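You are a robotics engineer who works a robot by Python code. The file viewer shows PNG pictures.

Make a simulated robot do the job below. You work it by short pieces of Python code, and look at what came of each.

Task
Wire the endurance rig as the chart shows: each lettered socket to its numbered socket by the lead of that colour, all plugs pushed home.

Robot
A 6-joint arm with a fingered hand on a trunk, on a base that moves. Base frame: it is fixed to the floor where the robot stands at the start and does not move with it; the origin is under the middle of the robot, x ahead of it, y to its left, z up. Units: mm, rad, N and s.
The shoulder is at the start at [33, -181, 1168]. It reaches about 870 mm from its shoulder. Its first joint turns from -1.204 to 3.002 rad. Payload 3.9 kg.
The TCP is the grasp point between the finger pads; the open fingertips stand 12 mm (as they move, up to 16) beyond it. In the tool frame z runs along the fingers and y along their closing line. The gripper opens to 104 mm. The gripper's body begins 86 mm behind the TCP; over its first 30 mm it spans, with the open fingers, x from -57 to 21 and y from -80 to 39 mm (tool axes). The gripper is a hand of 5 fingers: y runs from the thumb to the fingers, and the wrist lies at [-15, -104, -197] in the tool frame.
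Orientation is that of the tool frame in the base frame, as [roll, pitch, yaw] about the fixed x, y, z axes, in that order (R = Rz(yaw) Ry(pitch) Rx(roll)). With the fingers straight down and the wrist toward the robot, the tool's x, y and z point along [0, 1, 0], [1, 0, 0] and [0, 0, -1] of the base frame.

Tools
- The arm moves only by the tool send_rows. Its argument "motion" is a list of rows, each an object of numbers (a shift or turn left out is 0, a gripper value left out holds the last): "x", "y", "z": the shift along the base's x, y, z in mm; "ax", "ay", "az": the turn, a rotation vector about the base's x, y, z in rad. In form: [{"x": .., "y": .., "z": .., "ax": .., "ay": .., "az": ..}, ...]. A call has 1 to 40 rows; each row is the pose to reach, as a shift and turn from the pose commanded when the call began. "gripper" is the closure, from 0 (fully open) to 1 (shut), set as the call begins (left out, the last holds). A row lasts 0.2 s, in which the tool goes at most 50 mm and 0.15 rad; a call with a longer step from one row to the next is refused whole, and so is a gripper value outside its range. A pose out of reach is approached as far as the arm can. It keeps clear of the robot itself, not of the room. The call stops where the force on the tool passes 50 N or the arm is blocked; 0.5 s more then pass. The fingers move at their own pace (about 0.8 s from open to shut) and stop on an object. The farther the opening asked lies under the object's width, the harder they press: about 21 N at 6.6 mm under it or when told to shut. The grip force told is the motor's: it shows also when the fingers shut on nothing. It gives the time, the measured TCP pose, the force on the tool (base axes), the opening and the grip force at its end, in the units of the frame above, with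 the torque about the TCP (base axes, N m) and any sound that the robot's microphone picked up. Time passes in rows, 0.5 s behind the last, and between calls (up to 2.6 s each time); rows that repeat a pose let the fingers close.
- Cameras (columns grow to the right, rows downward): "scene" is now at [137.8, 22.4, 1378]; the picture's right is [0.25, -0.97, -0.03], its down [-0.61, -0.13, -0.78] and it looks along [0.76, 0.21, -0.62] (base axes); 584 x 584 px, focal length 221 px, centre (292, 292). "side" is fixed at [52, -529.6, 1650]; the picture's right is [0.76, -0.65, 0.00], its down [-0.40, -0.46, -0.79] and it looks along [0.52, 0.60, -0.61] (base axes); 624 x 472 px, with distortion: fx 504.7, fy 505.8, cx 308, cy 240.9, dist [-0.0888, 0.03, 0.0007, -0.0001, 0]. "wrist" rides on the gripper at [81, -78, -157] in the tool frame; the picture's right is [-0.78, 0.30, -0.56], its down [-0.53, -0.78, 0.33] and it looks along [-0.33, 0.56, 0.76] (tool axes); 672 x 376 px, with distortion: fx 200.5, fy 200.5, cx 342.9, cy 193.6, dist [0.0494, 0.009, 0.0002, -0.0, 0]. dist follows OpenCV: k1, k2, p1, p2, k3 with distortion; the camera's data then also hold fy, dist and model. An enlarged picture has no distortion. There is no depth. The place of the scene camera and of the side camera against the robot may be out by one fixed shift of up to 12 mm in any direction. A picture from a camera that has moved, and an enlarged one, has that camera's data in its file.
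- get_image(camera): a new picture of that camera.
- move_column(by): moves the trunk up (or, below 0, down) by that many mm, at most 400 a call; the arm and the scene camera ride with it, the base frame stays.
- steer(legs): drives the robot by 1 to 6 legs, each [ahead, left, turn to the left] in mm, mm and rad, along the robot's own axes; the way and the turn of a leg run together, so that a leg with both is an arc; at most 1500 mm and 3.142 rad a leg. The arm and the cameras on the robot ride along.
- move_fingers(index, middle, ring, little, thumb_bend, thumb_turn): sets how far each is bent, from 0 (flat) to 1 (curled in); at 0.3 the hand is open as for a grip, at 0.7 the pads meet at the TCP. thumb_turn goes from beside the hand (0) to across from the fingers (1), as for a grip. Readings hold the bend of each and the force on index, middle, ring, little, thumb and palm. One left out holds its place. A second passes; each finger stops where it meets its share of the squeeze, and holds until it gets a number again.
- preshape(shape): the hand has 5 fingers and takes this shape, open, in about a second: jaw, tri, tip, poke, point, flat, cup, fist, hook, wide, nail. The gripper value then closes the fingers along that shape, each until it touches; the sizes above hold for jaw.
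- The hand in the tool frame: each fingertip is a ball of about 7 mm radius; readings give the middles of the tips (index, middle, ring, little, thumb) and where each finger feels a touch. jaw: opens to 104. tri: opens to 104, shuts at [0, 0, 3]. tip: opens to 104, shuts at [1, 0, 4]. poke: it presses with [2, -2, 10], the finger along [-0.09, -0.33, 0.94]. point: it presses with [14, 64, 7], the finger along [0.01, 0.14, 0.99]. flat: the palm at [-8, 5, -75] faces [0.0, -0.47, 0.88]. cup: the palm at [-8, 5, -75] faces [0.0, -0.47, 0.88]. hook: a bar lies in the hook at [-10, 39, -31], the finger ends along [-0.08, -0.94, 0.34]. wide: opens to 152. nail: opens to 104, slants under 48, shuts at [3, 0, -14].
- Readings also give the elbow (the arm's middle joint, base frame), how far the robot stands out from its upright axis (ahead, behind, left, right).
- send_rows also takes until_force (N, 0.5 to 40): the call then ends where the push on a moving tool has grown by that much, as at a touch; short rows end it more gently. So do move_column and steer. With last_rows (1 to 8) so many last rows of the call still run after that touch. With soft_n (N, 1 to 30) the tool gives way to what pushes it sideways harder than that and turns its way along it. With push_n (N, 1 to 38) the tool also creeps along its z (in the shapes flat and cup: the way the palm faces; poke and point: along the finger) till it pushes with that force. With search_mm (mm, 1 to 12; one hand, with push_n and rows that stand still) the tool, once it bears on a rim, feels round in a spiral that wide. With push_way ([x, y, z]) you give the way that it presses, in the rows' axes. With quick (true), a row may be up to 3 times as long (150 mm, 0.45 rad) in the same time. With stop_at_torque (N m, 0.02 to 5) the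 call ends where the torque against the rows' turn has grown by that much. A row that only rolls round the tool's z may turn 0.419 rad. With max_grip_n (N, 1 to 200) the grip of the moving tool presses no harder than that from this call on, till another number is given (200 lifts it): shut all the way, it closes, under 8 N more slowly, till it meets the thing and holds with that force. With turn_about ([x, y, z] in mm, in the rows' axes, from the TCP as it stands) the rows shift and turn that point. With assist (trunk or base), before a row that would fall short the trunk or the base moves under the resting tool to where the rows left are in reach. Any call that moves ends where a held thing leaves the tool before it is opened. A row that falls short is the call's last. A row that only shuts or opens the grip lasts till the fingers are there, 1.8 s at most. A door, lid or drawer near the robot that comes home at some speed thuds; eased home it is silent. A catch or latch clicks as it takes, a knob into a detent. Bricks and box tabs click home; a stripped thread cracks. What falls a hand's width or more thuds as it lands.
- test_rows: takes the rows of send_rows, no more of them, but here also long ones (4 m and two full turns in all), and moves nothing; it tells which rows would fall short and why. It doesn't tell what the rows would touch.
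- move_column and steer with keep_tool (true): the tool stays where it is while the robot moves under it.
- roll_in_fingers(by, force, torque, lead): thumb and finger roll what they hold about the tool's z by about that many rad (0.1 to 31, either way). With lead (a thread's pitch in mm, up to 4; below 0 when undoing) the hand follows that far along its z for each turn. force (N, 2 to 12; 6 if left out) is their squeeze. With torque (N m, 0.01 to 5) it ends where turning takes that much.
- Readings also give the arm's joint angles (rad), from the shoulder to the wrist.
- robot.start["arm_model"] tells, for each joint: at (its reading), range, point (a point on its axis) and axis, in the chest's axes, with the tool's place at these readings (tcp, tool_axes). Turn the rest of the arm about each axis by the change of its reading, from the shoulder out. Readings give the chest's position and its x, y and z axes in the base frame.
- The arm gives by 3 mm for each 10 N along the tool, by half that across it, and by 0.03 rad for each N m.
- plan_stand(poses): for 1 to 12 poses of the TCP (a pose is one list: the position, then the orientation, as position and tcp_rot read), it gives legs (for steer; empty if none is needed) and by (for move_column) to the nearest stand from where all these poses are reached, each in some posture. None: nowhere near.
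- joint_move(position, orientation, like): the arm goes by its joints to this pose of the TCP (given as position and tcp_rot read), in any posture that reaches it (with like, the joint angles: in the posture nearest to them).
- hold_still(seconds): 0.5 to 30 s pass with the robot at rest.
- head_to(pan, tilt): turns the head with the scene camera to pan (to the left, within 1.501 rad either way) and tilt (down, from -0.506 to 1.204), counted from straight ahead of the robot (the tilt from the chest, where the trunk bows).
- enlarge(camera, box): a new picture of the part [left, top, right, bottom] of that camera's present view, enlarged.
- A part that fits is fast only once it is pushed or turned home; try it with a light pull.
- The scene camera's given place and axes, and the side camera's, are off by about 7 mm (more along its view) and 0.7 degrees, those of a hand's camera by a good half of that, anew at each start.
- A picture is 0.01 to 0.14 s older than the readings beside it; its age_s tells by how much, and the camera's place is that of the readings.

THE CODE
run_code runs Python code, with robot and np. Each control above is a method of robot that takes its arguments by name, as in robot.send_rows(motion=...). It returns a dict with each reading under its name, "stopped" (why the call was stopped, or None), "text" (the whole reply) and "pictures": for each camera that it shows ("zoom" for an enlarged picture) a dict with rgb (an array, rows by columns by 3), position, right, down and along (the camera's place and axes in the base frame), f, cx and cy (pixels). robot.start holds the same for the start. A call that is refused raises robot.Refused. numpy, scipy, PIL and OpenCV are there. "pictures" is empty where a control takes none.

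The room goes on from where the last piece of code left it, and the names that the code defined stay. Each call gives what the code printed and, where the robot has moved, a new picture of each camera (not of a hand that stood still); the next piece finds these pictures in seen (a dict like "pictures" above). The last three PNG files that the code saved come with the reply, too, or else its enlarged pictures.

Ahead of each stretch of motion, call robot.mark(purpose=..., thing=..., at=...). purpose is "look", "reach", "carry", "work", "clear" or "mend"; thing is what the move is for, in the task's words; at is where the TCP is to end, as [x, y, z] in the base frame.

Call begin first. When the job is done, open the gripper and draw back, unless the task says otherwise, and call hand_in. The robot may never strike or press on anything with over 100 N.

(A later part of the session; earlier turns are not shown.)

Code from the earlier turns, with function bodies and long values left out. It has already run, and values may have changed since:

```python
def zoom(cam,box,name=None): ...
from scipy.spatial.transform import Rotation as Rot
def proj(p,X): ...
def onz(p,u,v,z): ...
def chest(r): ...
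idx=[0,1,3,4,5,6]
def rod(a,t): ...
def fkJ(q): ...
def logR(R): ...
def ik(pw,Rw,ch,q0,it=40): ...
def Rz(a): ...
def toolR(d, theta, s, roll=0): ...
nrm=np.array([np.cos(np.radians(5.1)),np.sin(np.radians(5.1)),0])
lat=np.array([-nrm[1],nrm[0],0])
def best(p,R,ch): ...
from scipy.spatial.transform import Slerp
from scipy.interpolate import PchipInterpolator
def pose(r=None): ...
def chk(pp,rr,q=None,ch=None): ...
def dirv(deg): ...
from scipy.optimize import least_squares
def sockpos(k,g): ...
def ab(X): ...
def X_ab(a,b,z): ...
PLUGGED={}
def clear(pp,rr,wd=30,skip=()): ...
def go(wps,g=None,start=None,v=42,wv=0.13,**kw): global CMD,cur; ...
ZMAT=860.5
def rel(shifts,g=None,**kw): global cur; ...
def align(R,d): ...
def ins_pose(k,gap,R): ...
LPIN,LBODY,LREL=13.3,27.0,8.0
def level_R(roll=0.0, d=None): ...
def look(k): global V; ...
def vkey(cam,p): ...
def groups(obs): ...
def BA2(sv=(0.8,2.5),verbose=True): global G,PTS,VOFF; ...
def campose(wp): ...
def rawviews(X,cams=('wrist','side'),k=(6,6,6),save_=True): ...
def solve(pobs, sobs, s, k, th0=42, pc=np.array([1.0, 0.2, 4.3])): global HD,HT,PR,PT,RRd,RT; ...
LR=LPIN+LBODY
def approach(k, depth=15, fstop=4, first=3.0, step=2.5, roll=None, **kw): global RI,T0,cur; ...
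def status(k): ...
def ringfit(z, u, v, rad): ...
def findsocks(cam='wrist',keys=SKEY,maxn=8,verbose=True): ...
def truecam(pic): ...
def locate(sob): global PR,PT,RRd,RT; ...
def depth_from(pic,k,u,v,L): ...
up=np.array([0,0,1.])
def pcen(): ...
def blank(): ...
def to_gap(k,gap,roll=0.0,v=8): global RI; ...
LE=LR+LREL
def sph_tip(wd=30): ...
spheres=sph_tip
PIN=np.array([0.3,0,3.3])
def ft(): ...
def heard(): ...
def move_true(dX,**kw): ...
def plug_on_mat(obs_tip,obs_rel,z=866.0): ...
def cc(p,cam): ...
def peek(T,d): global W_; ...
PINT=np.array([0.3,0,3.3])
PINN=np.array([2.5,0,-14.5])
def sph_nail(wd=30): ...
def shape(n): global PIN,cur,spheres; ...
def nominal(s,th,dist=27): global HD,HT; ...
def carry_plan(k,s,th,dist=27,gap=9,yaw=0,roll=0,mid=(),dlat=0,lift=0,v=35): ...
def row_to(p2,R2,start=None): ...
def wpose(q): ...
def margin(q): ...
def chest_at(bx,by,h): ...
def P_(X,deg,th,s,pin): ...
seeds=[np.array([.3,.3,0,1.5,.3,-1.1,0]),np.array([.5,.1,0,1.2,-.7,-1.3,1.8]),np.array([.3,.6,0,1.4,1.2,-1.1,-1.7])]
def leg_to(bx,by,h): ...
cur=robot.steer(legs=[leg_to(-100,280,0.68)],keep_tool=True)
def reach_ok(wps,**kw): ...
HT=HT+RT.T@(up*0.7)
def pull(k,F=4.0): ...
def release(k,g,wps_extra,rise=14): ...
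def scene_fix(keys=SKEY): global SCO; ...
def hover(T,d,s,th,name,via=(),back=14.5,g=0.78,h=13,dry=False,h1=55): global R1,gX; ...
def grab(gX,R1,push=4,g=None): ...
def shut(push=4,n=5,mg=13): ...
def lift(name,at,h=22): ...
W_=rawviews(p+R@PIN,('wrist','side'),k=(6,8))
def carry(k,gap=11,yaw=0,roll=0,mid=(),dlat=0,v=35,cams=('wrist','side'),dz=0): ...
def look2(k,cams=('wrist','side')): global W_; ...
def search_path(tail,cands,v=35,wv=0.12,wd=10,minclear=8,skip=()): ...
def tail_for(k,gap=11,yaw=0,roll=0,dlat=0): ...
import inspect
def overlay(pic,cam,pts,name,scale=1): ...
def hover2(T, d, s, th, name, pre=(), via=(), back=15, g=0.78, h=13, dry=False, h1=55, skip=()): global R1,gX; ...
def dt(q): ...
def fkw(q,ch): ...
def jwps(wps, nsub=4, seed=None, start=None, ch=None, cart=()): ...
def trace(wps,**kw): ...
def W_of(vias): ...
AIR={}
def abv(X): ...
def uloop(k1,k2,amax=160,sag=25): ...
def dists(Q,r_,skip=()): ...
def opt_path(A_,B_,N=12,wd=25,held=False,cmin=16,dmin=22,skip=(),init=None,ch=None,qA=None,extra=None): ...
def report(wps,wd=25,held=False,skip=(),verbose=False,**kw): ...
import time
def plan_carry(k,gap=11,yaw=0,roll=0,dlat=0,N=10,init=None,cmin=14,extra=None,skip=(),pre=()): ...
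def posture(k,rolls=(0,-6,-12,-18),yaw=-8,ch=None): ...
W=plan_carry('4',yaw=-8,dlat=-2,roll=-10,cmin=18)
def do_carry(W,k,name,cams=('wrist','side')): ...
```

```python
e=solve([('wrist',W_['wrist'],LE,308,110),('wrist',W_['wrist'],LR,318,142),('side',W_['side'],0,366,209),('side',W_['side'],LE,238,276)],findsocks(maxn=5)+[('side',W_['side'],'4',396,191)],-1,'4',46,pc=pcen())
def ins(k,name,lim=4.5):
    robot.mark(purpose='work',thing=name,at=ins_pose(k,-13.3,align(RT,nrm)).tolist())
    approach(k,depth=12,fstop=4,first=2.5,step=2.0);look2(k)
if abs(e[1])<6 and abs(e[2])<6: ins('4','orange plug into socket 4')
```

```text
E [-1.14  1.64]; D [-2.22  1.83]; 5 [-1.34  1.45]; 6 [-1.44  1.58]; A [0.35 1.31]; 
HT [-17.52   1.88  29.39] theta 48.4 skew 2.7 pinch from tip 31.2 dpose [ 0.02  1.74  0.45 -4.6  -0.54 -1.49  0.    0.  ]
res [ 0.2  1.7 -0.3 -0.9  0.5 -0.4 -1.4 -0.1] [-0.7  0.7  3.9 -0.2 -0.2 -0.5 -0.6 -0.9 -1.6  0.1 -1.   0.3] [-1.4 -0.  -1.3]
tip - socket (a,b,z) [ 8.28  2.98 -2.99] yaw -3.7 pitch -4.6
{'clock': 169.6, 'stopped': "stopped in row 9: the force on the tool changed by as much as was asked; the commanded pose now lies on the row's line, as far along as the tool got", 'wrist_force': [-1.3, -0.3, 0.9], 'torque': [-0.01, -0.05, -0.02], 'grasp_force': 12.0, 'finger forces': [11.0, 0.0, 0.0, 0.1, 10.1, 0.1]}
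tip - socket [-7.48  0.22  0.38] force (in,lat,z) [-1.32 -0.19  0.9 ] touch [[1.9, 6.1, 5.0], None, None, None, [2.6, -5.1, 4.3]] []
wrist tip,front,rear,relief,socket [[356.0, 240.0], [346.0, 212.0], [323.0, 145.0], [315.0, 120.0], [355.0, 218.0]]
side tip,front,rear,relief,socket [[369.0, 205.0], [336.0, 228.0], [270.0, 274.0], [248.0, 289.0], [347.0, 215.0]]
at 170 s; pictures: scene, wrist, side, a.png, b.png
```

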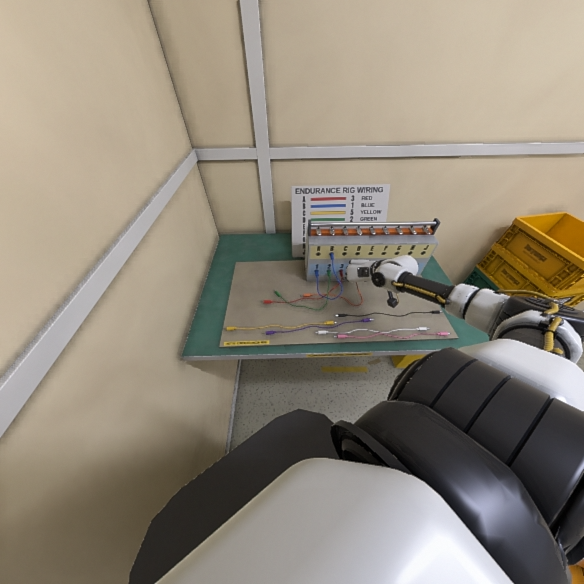

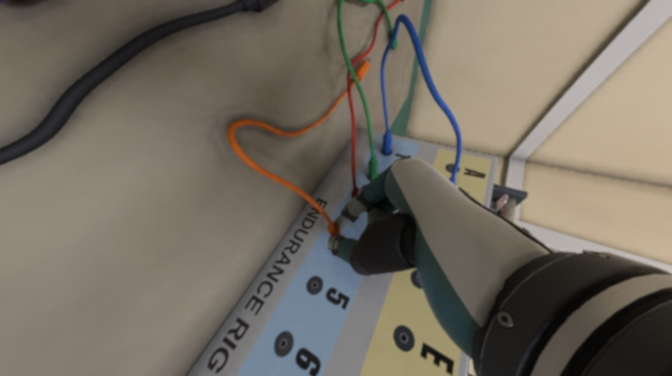

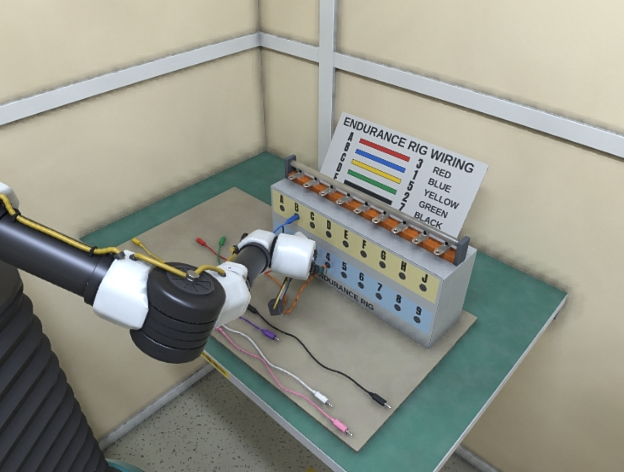

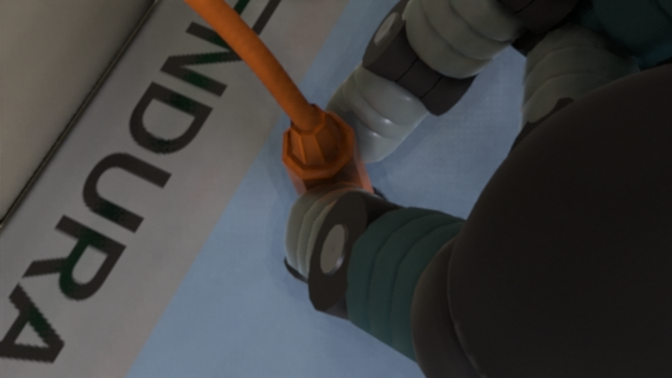

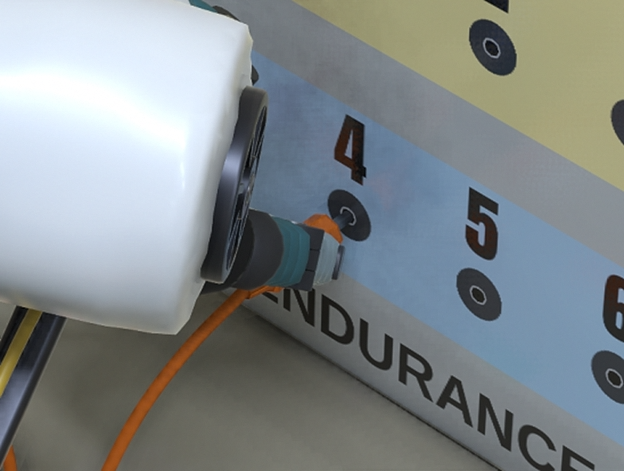

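```python
def home(k,n=8,dz=0.2,F=24):
    rel([nrm*2.0*i-up*dz*i for i in range(1,n+1)],until_force=F,g=1.0,max_grip_n=200);print(heard());status(k);ft();return any('snap' in l for l in heard())
ok=home('4');look2('4')
```

```text
{'clock': 171.7, 'stopped': None, 'position': [626.8, 85.9, 925.4], 'wrist_force': [-13.5, 0.1, 4.3], 'torque': [0.02, 0.04, 0.07], 'grip_width': 4.7, 'grasp_force': 20.7, 'finger forces': [21.0, 0.1, 0.0, 0.1, 22.7, 0.1]}
['heard: snap']
tip - socket [-17.71   1.5    0.22] force (in,lat,z) [-13.44   1.24   4.3 ] touch [[2.2, 5.8, 4.9], None, None, None, [2.9, -3.8, 4.7]] ['heard: snap']
  tips [1.8, 9.1, 4.4] [2.0, -9.2, 2.7] touch [[2.2, 5.8, 4.9], None, None, None, [2.9, -3.8, 4.7]]
wrist tip,front,rear,relief,socket [[356.0, 240.0], [346.0, 212.0], [323.0, 145.0], [315.0, 120.0], [344.0, 202.0]]
side tip,front,rear,relief,socket [[366.0, 203.0], [334.0, 225.0], [268.0, 270.0], [246.0, 285.0], [323.0, 231.0]]
at 172 s; pictures: scene, wrist, side, a.png, b.png
```

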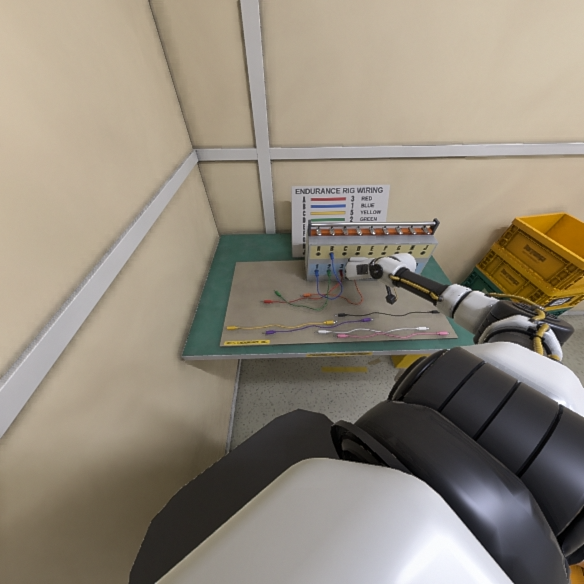

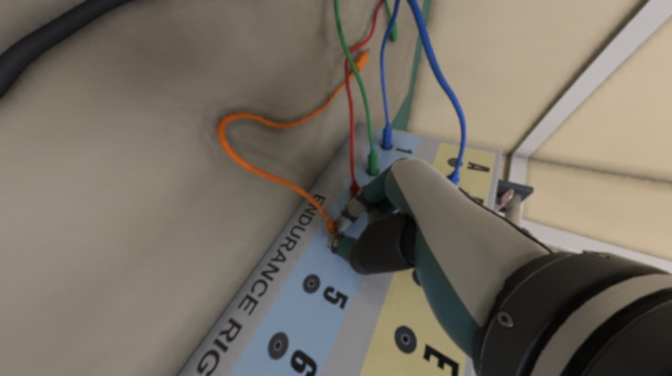

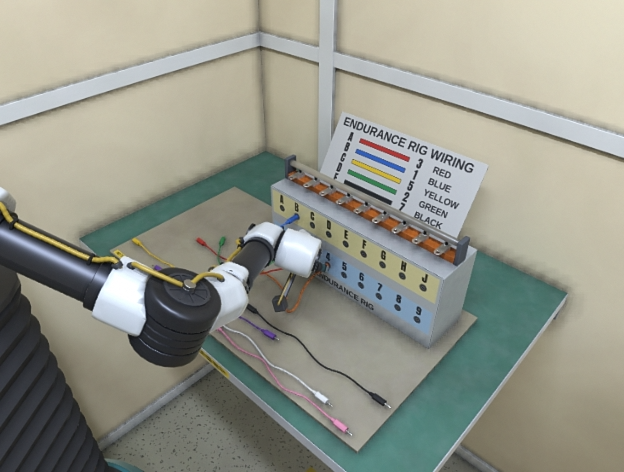

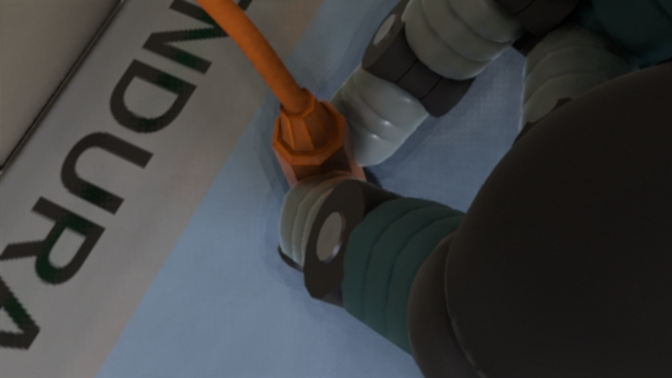

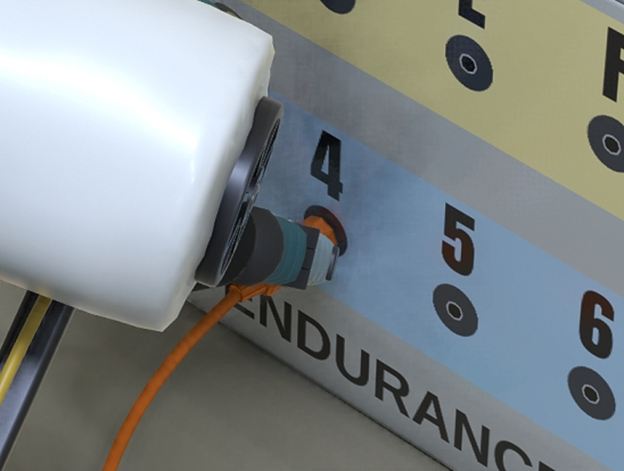

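```python
def pull(k,F=4.0,mg=12):
    f=-np.array(cur['wrist_force'])@nrm;d=(f+F)/2.0
    robot.mark(purpose='work',thing='light pull on the plug in socket '+k,at=(pose()[0]-nrm*3).tolist())
    rel([-nrm*d*0.6,-nrm*d],g=1.0,max_grip_n=mg);f=np.array(cur['wrist_force'])@nrm;print('pull force',round(f,1),heard());return f
pull('4');PLUGGED['4']='orange'
Zs=zoom('scene',[220,250,380,350],'a.png');Zd=zoom('side',[120,210,330,370],'b.png')
```

```text
{'clock': 172.7, 'stopped': None, 'position': [625.8, 85.3, 926.5], 'wrist_force': [0.7, -0.4, 1.6], 'torque': [-0.02, -0.03, 0.01], 'grip_width': 4.5, 'grasp_force': 12.6, 'finger forces': [10.4, 0.0, 0.0, 0.0, 11.8, 0.0]}
pull force 0.7 []
at 173 s; pictures: scene, wrist, side, a.png, b.png
```

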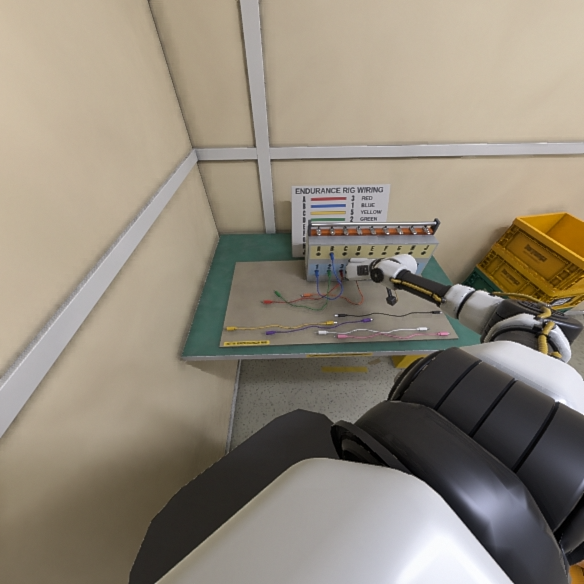

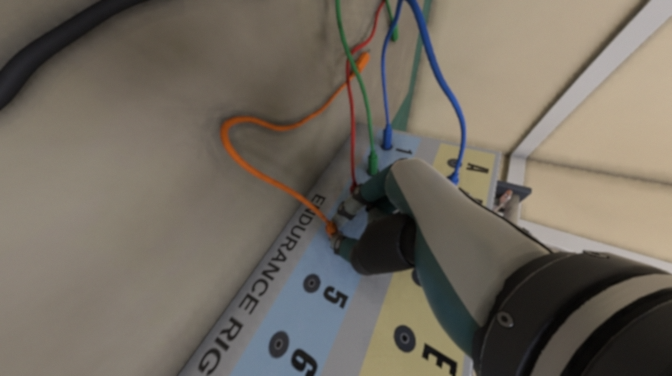

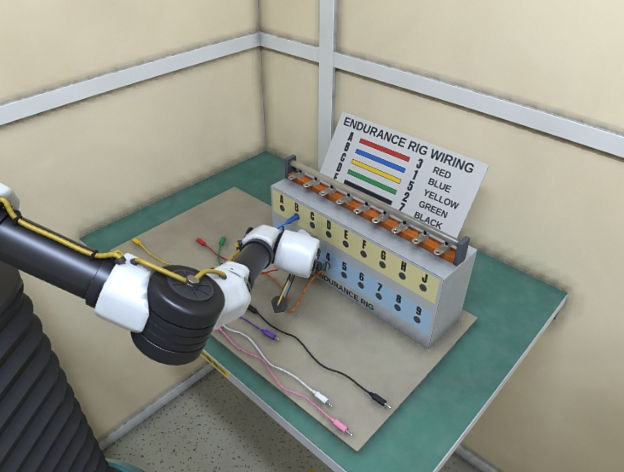

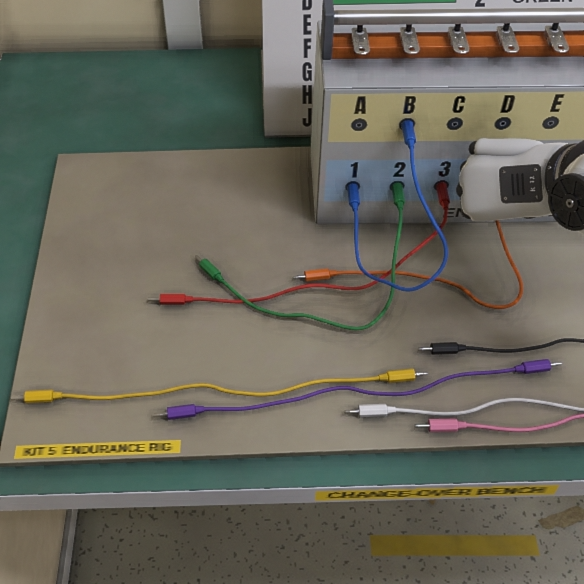

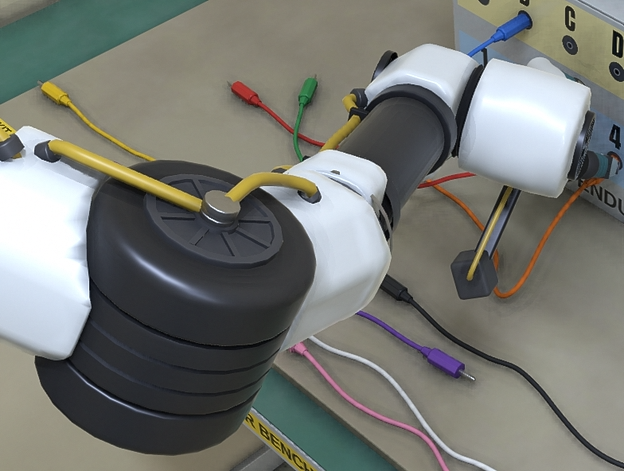

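```python
scene_fix()
V=rawviews(X_ab(70,165,866),('side','scene'),k=(9,13))
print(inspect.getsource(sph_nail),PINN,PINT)
```

```text
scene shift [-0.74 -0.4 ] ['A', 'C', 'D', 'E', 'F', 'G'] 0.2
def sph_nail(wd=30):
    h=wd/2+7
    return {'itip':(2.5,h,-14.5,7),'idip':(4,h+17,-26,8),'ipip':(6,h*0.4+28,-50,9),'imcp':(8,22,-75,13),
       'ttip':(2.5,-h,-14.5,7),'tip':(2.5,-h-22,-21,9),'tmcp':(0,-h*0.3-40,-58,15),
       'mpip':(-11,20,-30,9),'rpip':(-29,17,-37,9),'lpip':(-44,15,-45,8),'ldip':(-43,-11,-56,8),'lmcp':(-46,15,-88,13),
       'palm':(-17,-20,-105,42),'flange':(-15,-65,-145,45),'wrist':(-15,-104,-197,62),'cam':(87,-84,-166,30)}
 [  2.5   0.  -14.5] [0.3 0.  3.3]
at 173 s; pictures: a.png, b.png
```

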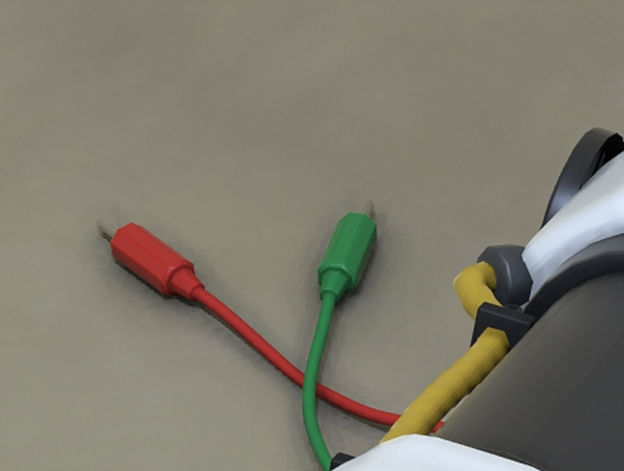

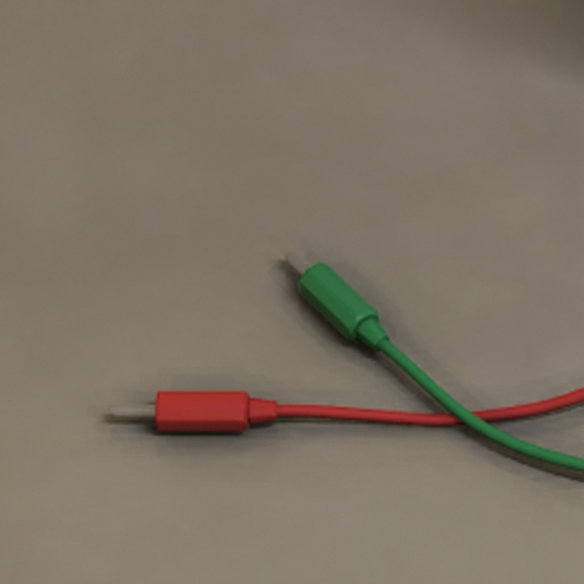

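```python
cs,cn=cc(V['side'],'side'),cc(V['scene'],'scene')
Tg,dg=plug_on_mat([(cs,371,202),(cn,287,255)],[(cs,329,295),(cn,383,342)])
Tr,dr_=plug_on_mat([(cs,100,221),(cn,107,414)],[(cs,200,293),(cn,277,410)])
cz=cc(Zs,'scene')
for z_ in (870,890,910): print(z_,[ab(onz(cz,u,v,z_)).round().tolist() for u,v in ((358,265),(400,289),(440,272),(446,245))])
ch_=chest(cur)
for T_,d_ in ((Tg,dg),(Tr,dr_)):
    R_=toolR(d_,np.radians(14),1);X_=T_-d_*(LPIN+16);q,m=best(X_-R_@PINN,R_,ch_);print(None if q is None else (q.round(2),dt(q)),m)
for k in 'DACF':
    R_=toolR(nrm,np.radians(14),1);X_=sockpos(k,G)-nrm*10;q,m=best(X_-R_@PINN,R_,ch_);print(k,None if q is None else (q.round(2),dt(q)),m)
```

```text
tri [ 48.07 171.51 863.28] [0.5, 0.5] spread [[49.5, 168.9], [51.2, 171.1]]
   tri [ 86.01 141.42 867.  ] [0.3, 0.3] spread [[84.9, 142.8], [85.6, 141.4]]
tip [ 50.33 169.99 866.  ] dir 43.4 len 44.7
   tri [107.98 220.6  862.9 ] [0.7, 0.7] spread [[109.3, 217.5], [111.3, 219.9]]
   tri [108.61 171.47 864.06] [0.3, 0.3] spread [[109.6, 169.5], [110.6, 171.2]]
tip [110.31 218.67 866.  ] dir 95.1 len 48.3
870 [[70.0, -4.0, 870.0], [104.0, -45.0, 870.0], [81.0, -90.0, 870.0], [42.0, -103.0, 870.0]]
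890 [[87.0, -1.0, 890.0], [120.0, -41.0, 890.0], [98.0, -84.0, 890.0], [60.0, -97.0, 890.0]]
910 [[104.0, 2.0, 910.0], [136.0, -36.0, 910.0], [115.0, -79.0, 910.0], [78.0, -90.0, 910.0]]
(array([ 0.48, -0.01,  0.  ,  1.02, -0.67, -1.27,  1.7 ]), np.float64(-317.83)) 0.1968376841007004
(array([ 0.28,  0.06,  0.  ,  1.4 , -0.14, -1.03,  0.71]), np.float64(-261.92)) 0.2016961046757761
D (array([ 0.56,  0.56,  0.  ,  1.14, -0.22, -1.75,  1.89]), np.float64(-249.98)) 0.2607367969573715
A (array([ 0.76,  0.26,  0.  ,  0.95, -0.5 , -1.77,  1.96]), np.float64(-301.3)) 0.23379723788355977
C (array([ 0.62,  0.46,  0.  ,  1.1 , -0.32, -1.77,  1.9 ]), np.float64(-273.96)) 0.23742564583928738
F (array([ 0.44,  0.77,  0.  ,  1.14,  0.  , -1.65,  1.88]), np.float64(-195.2)) 0.3620975213185609
at 173 s; pictures: none, as the robot has not moved
```

```python
def poly(P_,step=8):
    P_=np.array(P_,float);s_=np.r_[0,np.cumsum(np.linalg.norm(np.diff(P_,axis=0),axis=1))];return PchipInterpolator(s_,P_)(np.arange(0,s_[-1],step))
AIR['blue']=poly([(36,0,919),(70,0,905),(90,-2,890),(118,-41,888),(122,-78,915),(112,-86,948),(85,-70,985),(55,-50,1000),(36,-48,1003)])
AIR['orange']=poly([(36,-144,919),(70,-146,903),(110,-155,868),(130,-150,862)])
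AIR['red']=poly([(36,-96,919),(60,-90,905),(85,-40,865)]);AIR['green']=poly([(36,-48,919),(70,-46,905),(130,-25,862)])
wp_=robot.get_image(camera='wrist')['pictures']['wrist'];overlay(wp_,'wrist',[X_ab(*x_) for v_ in AIR.values() for x_ in v_],'a.png');overlay(Zs,'scene',[X_ab(*x_) for v_ in AIR.values() for x_ in v_],'b.png')
Tg=X_ab(48.7,171,866);dg=dirv(np.radians(43.2)) if abs(dirv(np.pi/2)[1]-1)<1e-6 else dirv(43.2);print(dg)
def setshape_model(n):
    global PIN,spheres
    PIN=PINN if n=='nail' else PINT;spheres=sph_nail if n=='nail' else sph_tip
p,R=pose()
Rg=toolR(Rz(np.radians(-4))@dg,np.radians(14),1);gXg=Tg-dg*(LPIN+15.5);gXg[2]=867.5
Ra=rod(up,-0.06)@R;A_=(p+up*20-nrm*8+R@PIN-Ra@PIN,Ra)
B_=(gXg+up*60-Rg@PINN,Rg)
AIR['tmp']=poly([(120,-60,990),(60,-20,1020),(60,40,1000)])
Wg=[A_]+opt_path(A_,B_,N=16,wd=60,cmin=25,dmin=30)
del AIR['tmp']
report(Wg,wd=25);print([round(min(d_.min() for d_ in dists(abv(p_+np.array(list(sph_nail(104).values()))[:,:3]@R_.T),np.array(list(sph_nail(104).values()))[:,3]).values())) for p_,R_ in Wg])
```

```text
[0.73 0.68 0.  ]
rows 39 det 27.03 margin 0.07 err 0.3 dq 0.42 {'rig': (15.7, 'itip', 0), 'rail': (37.7, 'itip', 0), 'mat': (35.8, 'itip', 2), 'plugs': (-3.3, 'itip', 1), 'cords': (-6.3, 'idip', 2)}
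 pinch [[25, -146, 944], [44, -158, 917], [49, -175, 910], [47, -219, 914], [48, -235, 920], [58, -230, 931], [68, -221, 942], [75, -202, 954], [82, -186, 962], [88, -178, 966], [94, -170, 969], [104, -158, 975], [129, -130, 1000], [153, -99, 1027], [157, -82, 1035], [158, -69, 1040], [159, -59, 1042], [158, -51, 1041], [156, -44, 1036], [153, -38, 1029], [149, -33, 1021], [146, -26, 1015], [143, -19, 1011], [140, -10, 1007], [137, -1, 1004], [133, 7, 1002], [128, 14, 1001], [105, 18, 1008], [70, 19, 1018], [61, 24, 1020], [95, 32, 988], [103, 42, 954], [95, 56, 921], [80, 77, 908], [60, 102, 906], [52, 120, 904], [53, 135, 905], [62, 149, 908], [69, 154, 910]]
every row is in reach
[13, 5, 0, 7, -5, 19, 11, 56, 62, 30, 27, 0, 33, 18, 10, 25, 50]
at 173 s; pictures: scene, wrist, side, a.png, b.png
```

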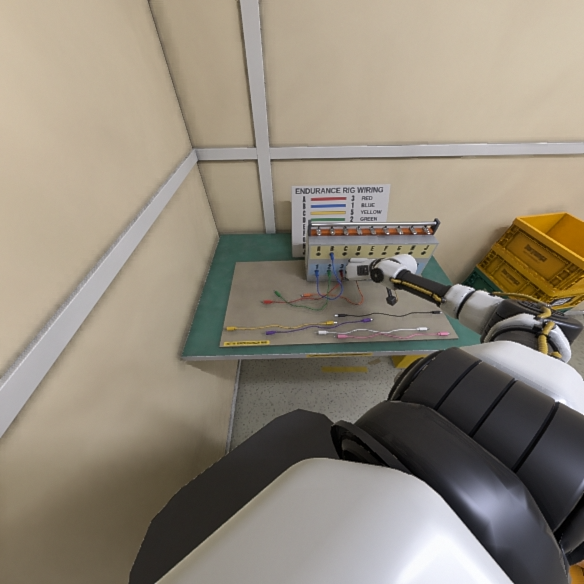

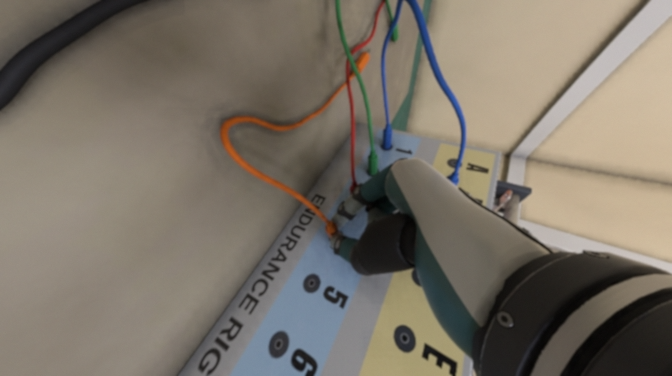

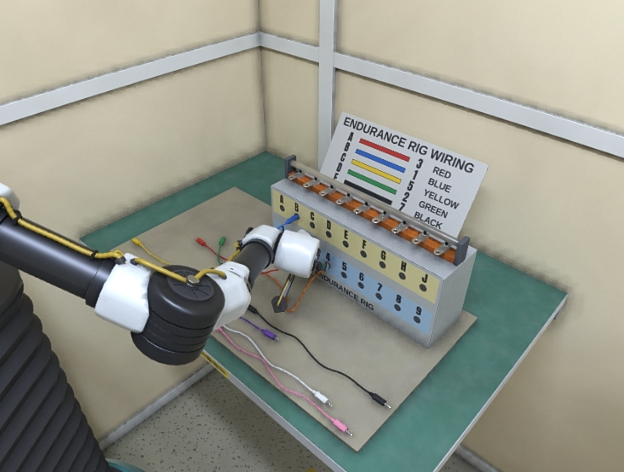

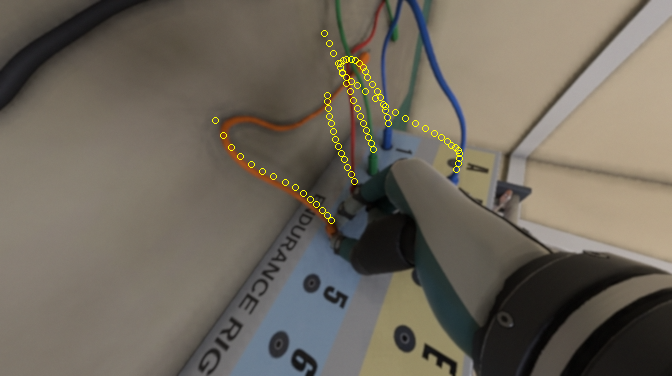

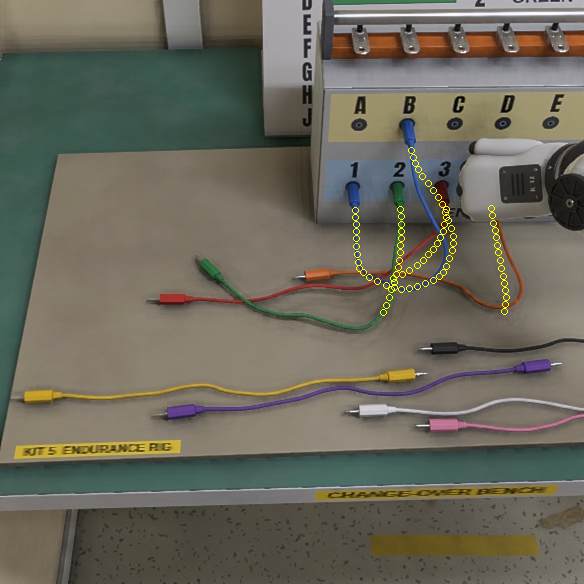

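```python
import cv2
from scipy.ndimage import distance_transform_edt,map_coordinates
HUE=dict(blue=(108,122,120,40),green=(55,80,110,30),red=(172,184,130,50),orange=(7,16,150,70),yellow=(20,30,170,90),purple=(128,145,110,40),pink=(155,172,70,110))
def cmask(rgb,col):
    h=cv2.cvtColor(np.asarray(rgb).astype('uint8'),cv2.COLOR_RGB2HSV).astype(int)
    if col=='black': return (h[...,2]<60)&(h[...,1]<90)
    if col=='white': return (h[...,2]>170)&(h[...,1]<30)
    lo,hi,s_,v_=HUE[col];H_=h[...,0];return (((H_>=lo)&(H_<=hi))|((H_+180>=lo)&(H_+180<=hi)))&(h[...,1]>=s_)&(h[...,2]>=v_)
def fitloop(col,k1,k2,pics,init=None,L=310):
    s1,s2=ab(sockpos(k1,G)),ab(sockpos(k2,G));P0=uloop(k1,k2,160,25) if init is None else init
    s_=np.r_[0,np.cumsum(np.linalg.norm(np.diff(P0,axis=0),axis=1))];n=16;P0=PchipInterpolator(s_,P0)(np.linspace(0,s_[-1],n+1))
    cams=[(cc(pc_,c_),distance_transform_edt(~cmask(pc_['rgb'],col))) for c_,pc_ in pics]
    def full(x_): return np.vstack([P0[:1],x_.reshape(-1,3),P0[-1:]])
    def res(x_,sc):
        P_=full(x_);X_=np.array([X_ab(*q) for q in P_[1:-1]]);o=[]
        for c_,D in cams:
            uv=proj(c_,X_);inb=(uv[:,0]>0)&(uv[:,1]>0)&(uv[:,0]<D.shape[1]-1)&(uv[:,1]<D.shape[0]-1)
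            d_=map_coordinates(D,[uv[:,1],uv[:,0]],order=1,mode='nearest')*((X_-c_['position'])@c_['along'])/c_['f']*inb;o+=list(sc*np.tanh(d_/sc)/2)
        E=np.vstack([P_[0]-[L/n,0,0],P_,P_[-1]-[L/n,0,0]])
        return np.r_[o,(np.linalg.norm(np.diff(P_,axis=0),axis=1)-L/n),np.diff(E,2,axis=0).ravel()/4]
    x_=P0[1:-1].ravel()
    for sc in (40,10): x_=least_squares(res,x_,args=(sc,),max_nfev=60).x
    P_=full(x_);print(col,P_[::2].round().astype(int).tolist());return poly(P_)
AIR['blue']=fitloop('blue','1','B',[('scene',Zs),('wrist',wp_)],init=poly([(36,0,919),(80,0,912),(125,-2,920),(155,-35,935),(135,-75,950),(100,-72,965),(60,-52,992),(36,-48,1003)],3))
overlay(wp_,'wrist',[X_ab(*x_) for x_ in AIR['blue']],'a.png');overlay(Zs,'scene',[X_ab(*x_) for x_ in AIR['blue']],'b.png')
SL=Slerp([0,1],Rot.from_matrix([Ra,Rg]))
def vias(L_,SL): return [(X_ab(*X)-SL(f).as_matrix()@PIN,SL(f).as_matrix()) for X,f in L_]
init=vias([((60,-160,970),0.18),((110,-140,1020),0.42),((130,-50,1035),0.62),((115,60,1000),0.85)],SL)
Wg=[A_]+opt_path(A_,B_,N=20,wd=40,cmin=22,dmin=30,init=init)
report(Wg,wd=25)
def nailclear(W): 
    A=np.array(list(sph_nail(104).values()));return [round(min(d_.min() for d_ in dists(abv(p_+A[:,:3]@R_.T),A[:,3]).values())) for p_,R_ in W]
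print(nailclear(Wg))
```

```text
blue [[36, 0, 919], [74, 1, 910], [112, -3, 910], [144, -16, 928], [159, -47, 941], [139, -71, 961], [108, -62, 981], [75, -50, 995], [38, -48, 1002]]
rows 26 det 10.25 margin 0.19 err 0.3 dq 0.43 {'rig': (15.8, 'itip', 0), 'rail': (37.8, 'itip', 0), 'mat': (37.9, 'itip', 6), 'plugs': (13.5, 'itip', 0), 'cords': (2.3, 'ttip', 13)}
 pinch [[25, -146, 944], [31, -146, 947], [39, -146, 948], [66, -147, 932], [99, -151, 914], [121, -161, 910], [134, -169, 908], [128, -166, 915], [115, -158, 928], [101, -147, 942], [86, -132, 956], [75, -116, 968], [73, -91, 981], [83, -54, 1005], [100, -25, 1023], [117, -19, 1026], [132, -16, 1030], [133, -4, 1024], [128, 12, 1016], [121, 31, 1006], [113, 52, 993], [105, 74, 978], [95, 97, 960], [84, 120, 940], [74, 144, 919], [69, 154, 910]]
every row is in reach
[13, 22, 12, 24, 24, 23, 16, 10, 39, 54, 60, 70, 69, 62, 53, 46, 41, 36, 34, 39, 50]
at 173 s; pictures: scene, wrist, side, a.png, b.png
```

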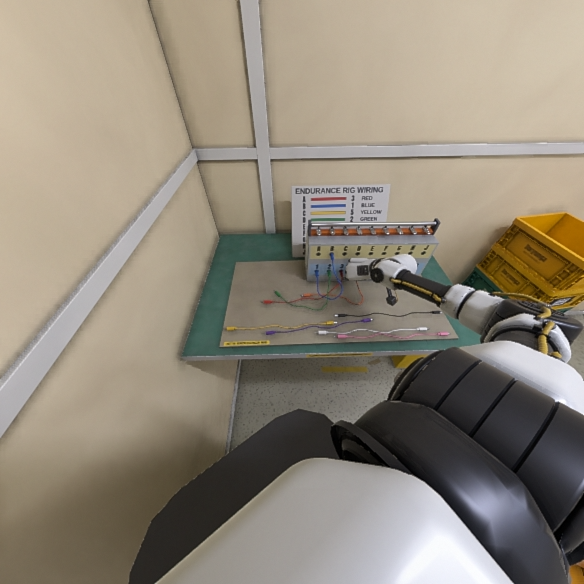

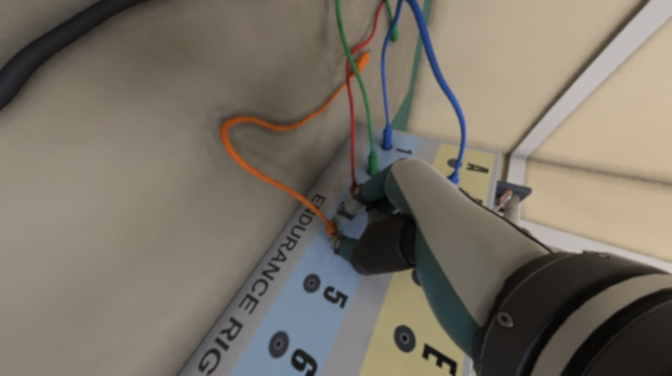

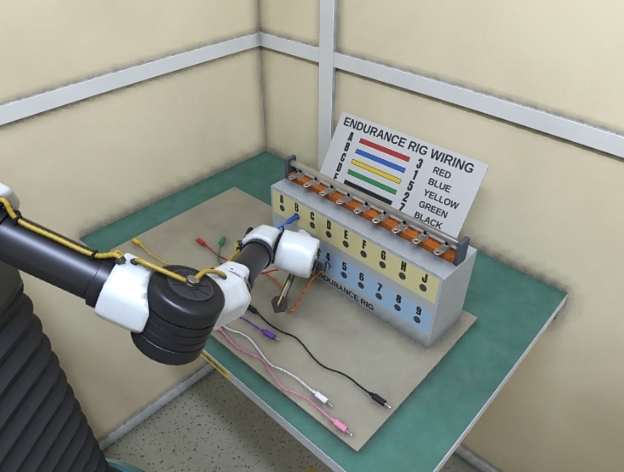

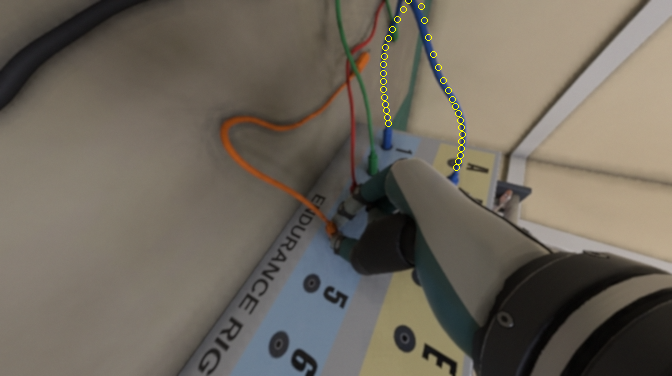

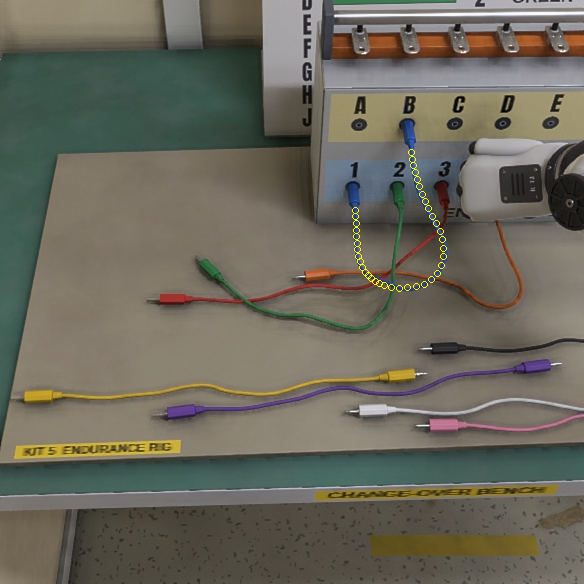

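```python
def ik_same(pw,Rw,ch,q):
    b_=None
    for sd in [q]+list(seeds):
        q2,e=ik(pw,Rw,ch,sd)
        if e<1 and dt(q2)*dt(q)>0:
            c_=np.abs(q2-q).sum()
            if b_ is None or c_<b_[0]: b_=(c_,q2)
    return None if b_ is None else b_[1]
def opt_path(A_,B_,N=12,wd=25,held=False,cmin=16,dmin=25,skip=(),init=None,ch=None,qA=None,extra=None,pull_=0.0,it=50):
    ch=ch or chest(cur);q0,_=ik(*A_,ch,np.array(cur['joint angles']) if qA is None else qA);K=[q0];KP=[A_]
    for w_ in list(init or []):
        q=ik_same(*w_,ch,K[-1])
        if q is not None: K.append(q);KP.append(w_)
    q=ik_same(*B_,ch,K[-1])
    if q is None: print('end not reachable');return None
    K.append(q);KP.append(B_);K=np.array(K)
    s_=np.r_[0,np.cumsum([np.hypot(np.linalg.norm(KP[i+1][0]-KP[i][0])/42,np.linalg.norm(logR(KP[i+1][1]@KP[i][1].T))/0.16) for i in range(len(K)-1)])]
    Qs=np.stack([np.interp(np.linspace(0,s_[-1],N+1),s_,K[:,j]) for j in range(7)],1);sg=np.sign(dt(q0))
    A=np.array(list(spheres(wd).values()),float)
    if held: A=np.vstack([A,[list(HT-HD*L)+[r_] for L,r_ in ((2,3),(19,7),(35,7),(50,4))]])
    def node(q):
        p_,R_,J,_=fkJ(q);pw=ch[0]+ch[1]@p_;Rw=ch[1]@R_;ds=np.array(list(dists(abv(pw+A[:,:3]@Rw.T),A[:,3],skip).values()))
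        return pw+Rw@PIN,Rw,ds,sg*np.linalg.det(J)/1e12,margin(q)
    e0,e1=node(Qs[0]),node(Qs[-1]);tt=np.arange(N+1)[:,None]
    need=np.minimum(cmin,np.minimum(e0[2].min(1)[None]+6*tt,e1[2].min(1)[None]+6*(N-tt)));dneed=min(dmin,e0[3],e1[3])
    def feat(q,i):
        X,Rw,ds,d_,m_=node(q)
        ex=np.atleast_1d(extra(ab(X),Rw,i/N)) if extra else []
        return np.r_[X/42,Rw.ravel()/1.414/0.16,q[idx]/0.6],np.r_[np.maximum(0,need[i][:,None]-ds).ravel()*0.35,max(0,dneed-d_)*0.25,max(0,0.08-m_)*60,ex]
    D1=np.diff(np.eye(N+1),axis=0);D2=np.diff(np.eye(N+1),2,axis=0);M=D1.T@D1+4*D2.T@D2
    def cost(Q_):
        f=[feat(q,i) for i,q in enumerate(Q_)];F=np.array([a for a,b in f]);H=np.array([b for a,b in f]);return np.sum(F*(M@F))+np.sum(H[1:-1]**2),F,H
    c_,F,H=cost(Qs);lam=1.0
    for _ in range(it):
        JF=[];JH=[]
        for i in range(1,N):
            a_=[feat(Qs[i]+1e-3*np.eye(7)[j],i) for j in idx];JF.append(np.array([(x_[0]-F[i])/1e-3 for x_ in a_]).T);JH.append(np.array([(x_[1]-H[i])/1e-3 for x_ in a_]).T)
        Hs=np.zeros((6*(N-1),)*2);g_=np.zeros(6*(N-1));MF=M@F
        for i in range(N-1):
            g_[6*i:6*i+6]=JF[i].T@MF[i+1]+JH[i].T@H[i+1];Hs[6*i:6*i+6,6*i:6*i+6]+=JH[i].T@JH[i]
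            for j in range(max(0,i-2),min(N-1,i+3)): Hs[6*i:6*i+6,6*j:6*j+6]+=M[i+1,j+1]*JF[i].T@JF[j]
        done=True
        for _2 in range(10):
            st=-np.linalg.solve(Hs+lam*np.eye(len(g_)),g_).reshape(-1,6);Qn=Qs.copy();Qn[1:-1][:,idx]+=st*min(1,0.08/np.abs(st).max());c2,F2,H2=cost(Qn)
            if c2<c_: done=c_-c2<1e-3;c_,F,H,Qs=c2,F2,H2,Qn;lam/=3;break
            lam*=5
        if done: break
    return [fkw(q,ch) for q in Qs[1:-1]]+[B_]
t0=time.time()
Wg=[A_]+opt_path(A_,B_,N=20,wd=40,cmin=24,dmin=35,init=init);print(time.time()-t0)
report(Wg,wd=25);print(nailclear(Wg))
```

```text
3.549661874771118
rows 25 det 20.61 margin 0.19 err 0.2 dq 0.42 {'rig': (15.7, 'itip', 0), 'rail': (37.7, 'itip', 0), 'mat': (42.1, 'itip', 24), 'plugs': (13.4, 'itip', 0), 'cords': (-6.2, 'rpip', 10)}
 pinch [[25, -146, 944], [33, -146, 946], [39, -146, 947], [49, -145, 946], [64, -140, 942], [85, -128, 935], [114, -92, 921], [124, -83, 917], [130, -81, 913], [135, -80, 912], [148, -68, 933], [160, -53, 968], [161, -47, 983], [158, -38, 988], [153, -27, 988], [145, -14, 983], [137, 2, 976], [128, 20, 968], [118, 39, 960], [109, 59, 951], [100, 80, 942], [91, 102, 932], [82, 123, 923], [73, 145, 914], [69, 154, 910]]
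every row is in reach
[13, 20, 14, 11, 13, 13, 12, 23, 32, 33, 35, 36, 39, 44, 44, 37, 32, 29, 31, 40, 50]
at 173 s; pictures: scene, wrist, side
```

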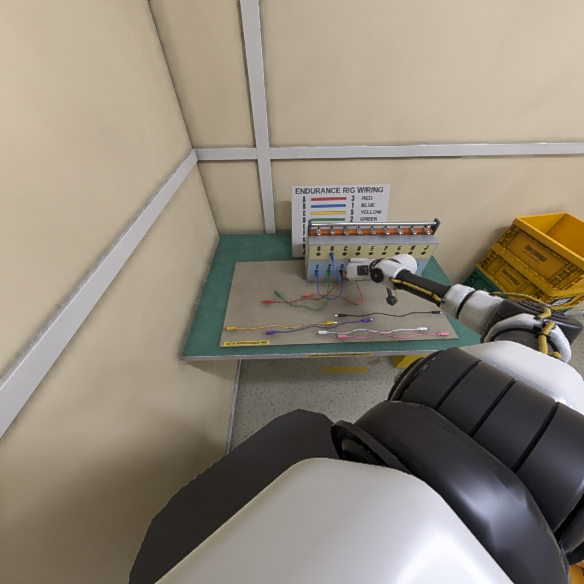

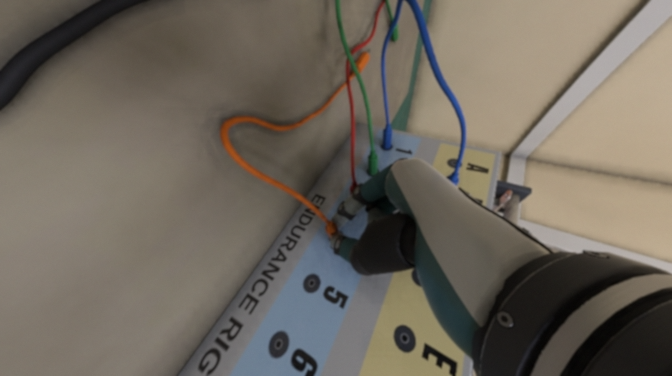

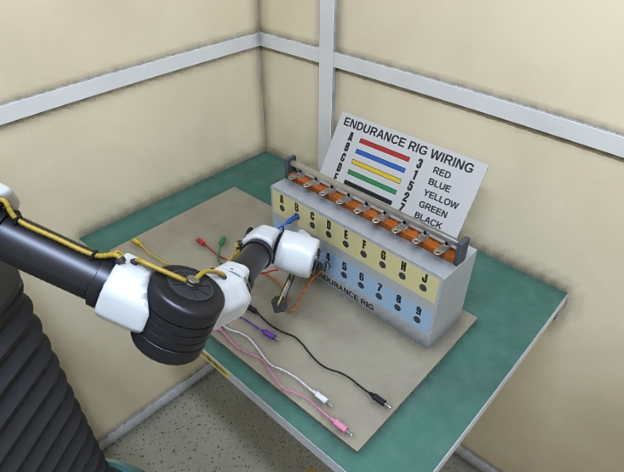

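```python
def vp(a,b,z,yaw,th,s=-1,roll=0):
    R_=toolR(dirv(np.radians(yaw)) if abs(dirv(np.pi/2)[1]-1)<1e-6 else dirv(yaw),np.radians(th),s,np.radians(roll));return (X_ab(a,b,z)-R_@PIN,R_)
init=[vp(55,-150,965,-10,28),vp(90,-120,1020,-38,10),vp(105,-40,1040,-80,-3),vp(100,60,1000,-115,-10)]
q=np.array(cur['joint angles'])
for w_ in init:
    q2=ik_same(*w_,chest(cur),q);print(None if q2 is None else (q2.round(2),dt(q2)))
Wg=[A_]+opt_path(A_,B_,N=22,wd=40,cmin=26,dmin=35,init=init)
report(Wg,wd=25);print(nailclear(Wg))
```

```text
(array([-0.66,  1.48,  0.  ,  1.33, -0.39,  0.37,  1.03]), np.float64(-9.44))
None
None
(array([ 0.31,  0.28,  0.  ,  1.81, -0.23, -1.67,  1.07]), np.float64(-209.51))
rows 30 det 7.43 margin 0.19 err 0.3 dq 0.43 {'rig': (15.8, 'itip', 0), 'rail': (37.8, 'itip', 0), 'mat': (42.1, 'itip', 29), 'plugs': (8.9, 'ipip', 23), 'cords': (-8.6, 'tip', 22)}
 pinch [[25, -145, 945], [33, -129, 956], [37, -130, 962], [43, -130, 962], [49, -130, 961], [52, -129, 961], [51, -125, 957], [50, -121, 953], [50, -121, 953], [51, -122, 953], [54, -124, 956], [56, -128, 961], [57, -132, 965], [59, -137, 967], [61, -143, 968], [63, -147, 967], [64, -150, 965], [64, -150, 962], [64, -150, 960], [63, -144, 957], [62, -133, 956], [62, -113, 956], [69, -74, 958], [75, -32, 965], [77, 8, 979], [72, 48, 987], [65, 88, 984], [64, 122, 960], [67, 145, 926], [69, 154, 910]]
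every row is in reach
[13, 12, 3, -2, -2, -2, 3, -7, -13, -16, -15, -13, -9, -3, 17, -14, 20, 16, 15, 20, 30, 41, 50]
at 173 s; pictures: scene, wrist, side
```

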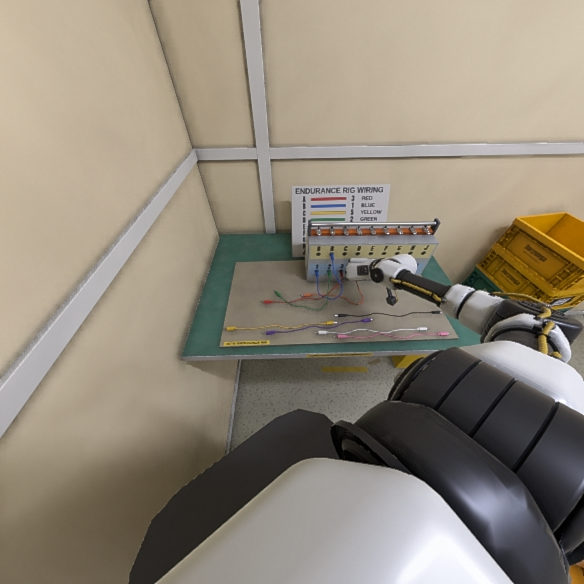

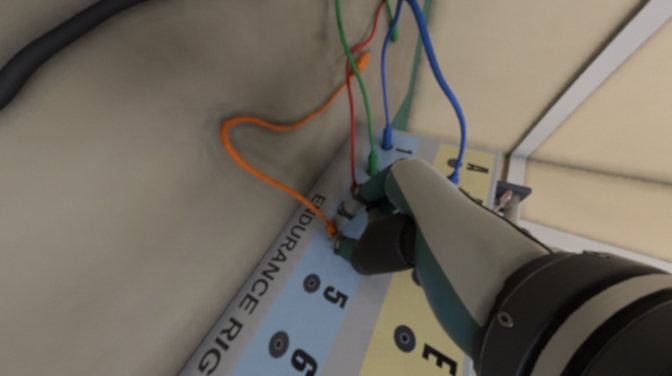

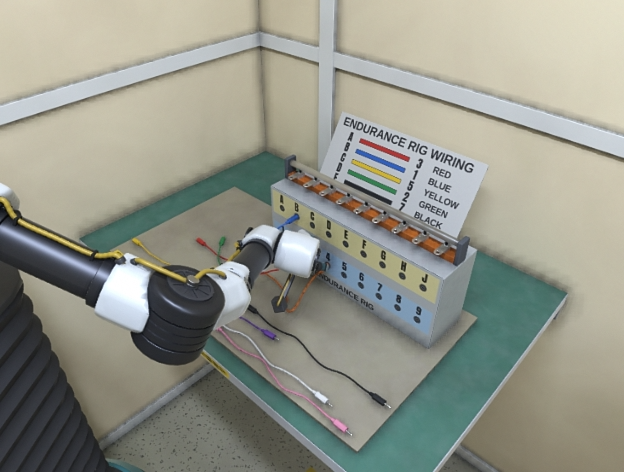

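```python
HILL=[0]
def dists(Q,r_,skip=()):
    def box(lo,hi):
        d_=np.maximum(lo-Q,Q-hi);return np.linalg.norm(np.maximum(0,d_),axis=1)+np.minimum(0,d_.max(1))-r_
    ds={'rig':box(np.array([-118,-422,700]),np.array([0,38,G[2]+44])),'rail':box(np.array([-80,-425,900]),np.array([-22,42,G[2]+99])),'mat':Q[:,2]-ZMAT-r_-10}
    pl=[np.sqrt((Q[:,0]-np.clip(Q[:,0],0,36))**2+(Q[:,1]-s_[1])**2+(Q[:,2]-s_[2])**2)-7-r_ for s_ in [ab(sockpos(k,G)) for k in PLUGGED if k not in skip]]
    ds['plugs']=np.min(pl,0)
    C_=np.vstack([v_ for k,v_ in AIR.items() if k not in skip]);D=Q[:,None]-C_[None]
    if HILL[0]:
        s_=HILL[0];h_=np.hypot(D[...,0],D[...,1]);ds['cords']=np.where(D[...,2]*s_>h_,np.linalg.norm(D,axis=2),(D[...,2]+s_*h_)/np.hypot(1,s_)).min(1)-3-r_
    else: ds['cords']=np.linalg.norm(D,axis=2).min(1)-3-r_
    return ds
def route(A_,B_,N=20,hills=(0.8,2.0),init=None,**kw):
    W=None
    for h_ in hills:
        HILL[0]=h_;W=opt_path(A_,B_,N=N,init=(W[:-1] if W else init),**kw)
        if W is None: break
    HILL[0]=0;return W
t0=time.time()
Wg=[A_]+route(A_,B_,N=20,wd=30,cmin=22,dmin=35,skip=('orange','red','green'));print(time.time()-t0)
report(Wg,wd=25);print(nailclear(Wg))
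```

```text
7.311377286911011
rows 23 det 26.87 margin 0.19 err 0.1 dq 0.42 {'rig': (15.6, 'itip', 0), 'rail': (37.6, 'itip', 0), 'mat': (42.1, 'itip', 22), 'plugs': (13.5, 'itip', 0), 'cords': (21.0, 'itip', 0)}
 pinch [[25, -146, 944], [32, -144, 950], [36, -143, 954], [39, -143, 958], [41, -141, 963], [43, -138, 969], [45, -134, 976], [47, -129, 984], [48, -121, 993], [51, -111, 1003], [55, -98, 1013], [59, -84, 1023], [62, -68, 1032], [64, -49, 1035], [64, -27, 1031], [62, -3, 1019], [59, 22, 1002], [58, 47, 983], [58, 72, 965], [59, 97, 947], [63, 120, 931], [67, 144, 916], [69, 154, 910]]
every row is in reach
[13, 21, 21, 12, 3, -5, -11, -15, -12, -1, 5, 9, 8, 1, -6, -16, -13, -5, 12, 31, 50]
at 173 s; pictures: scene, wrist, side
```

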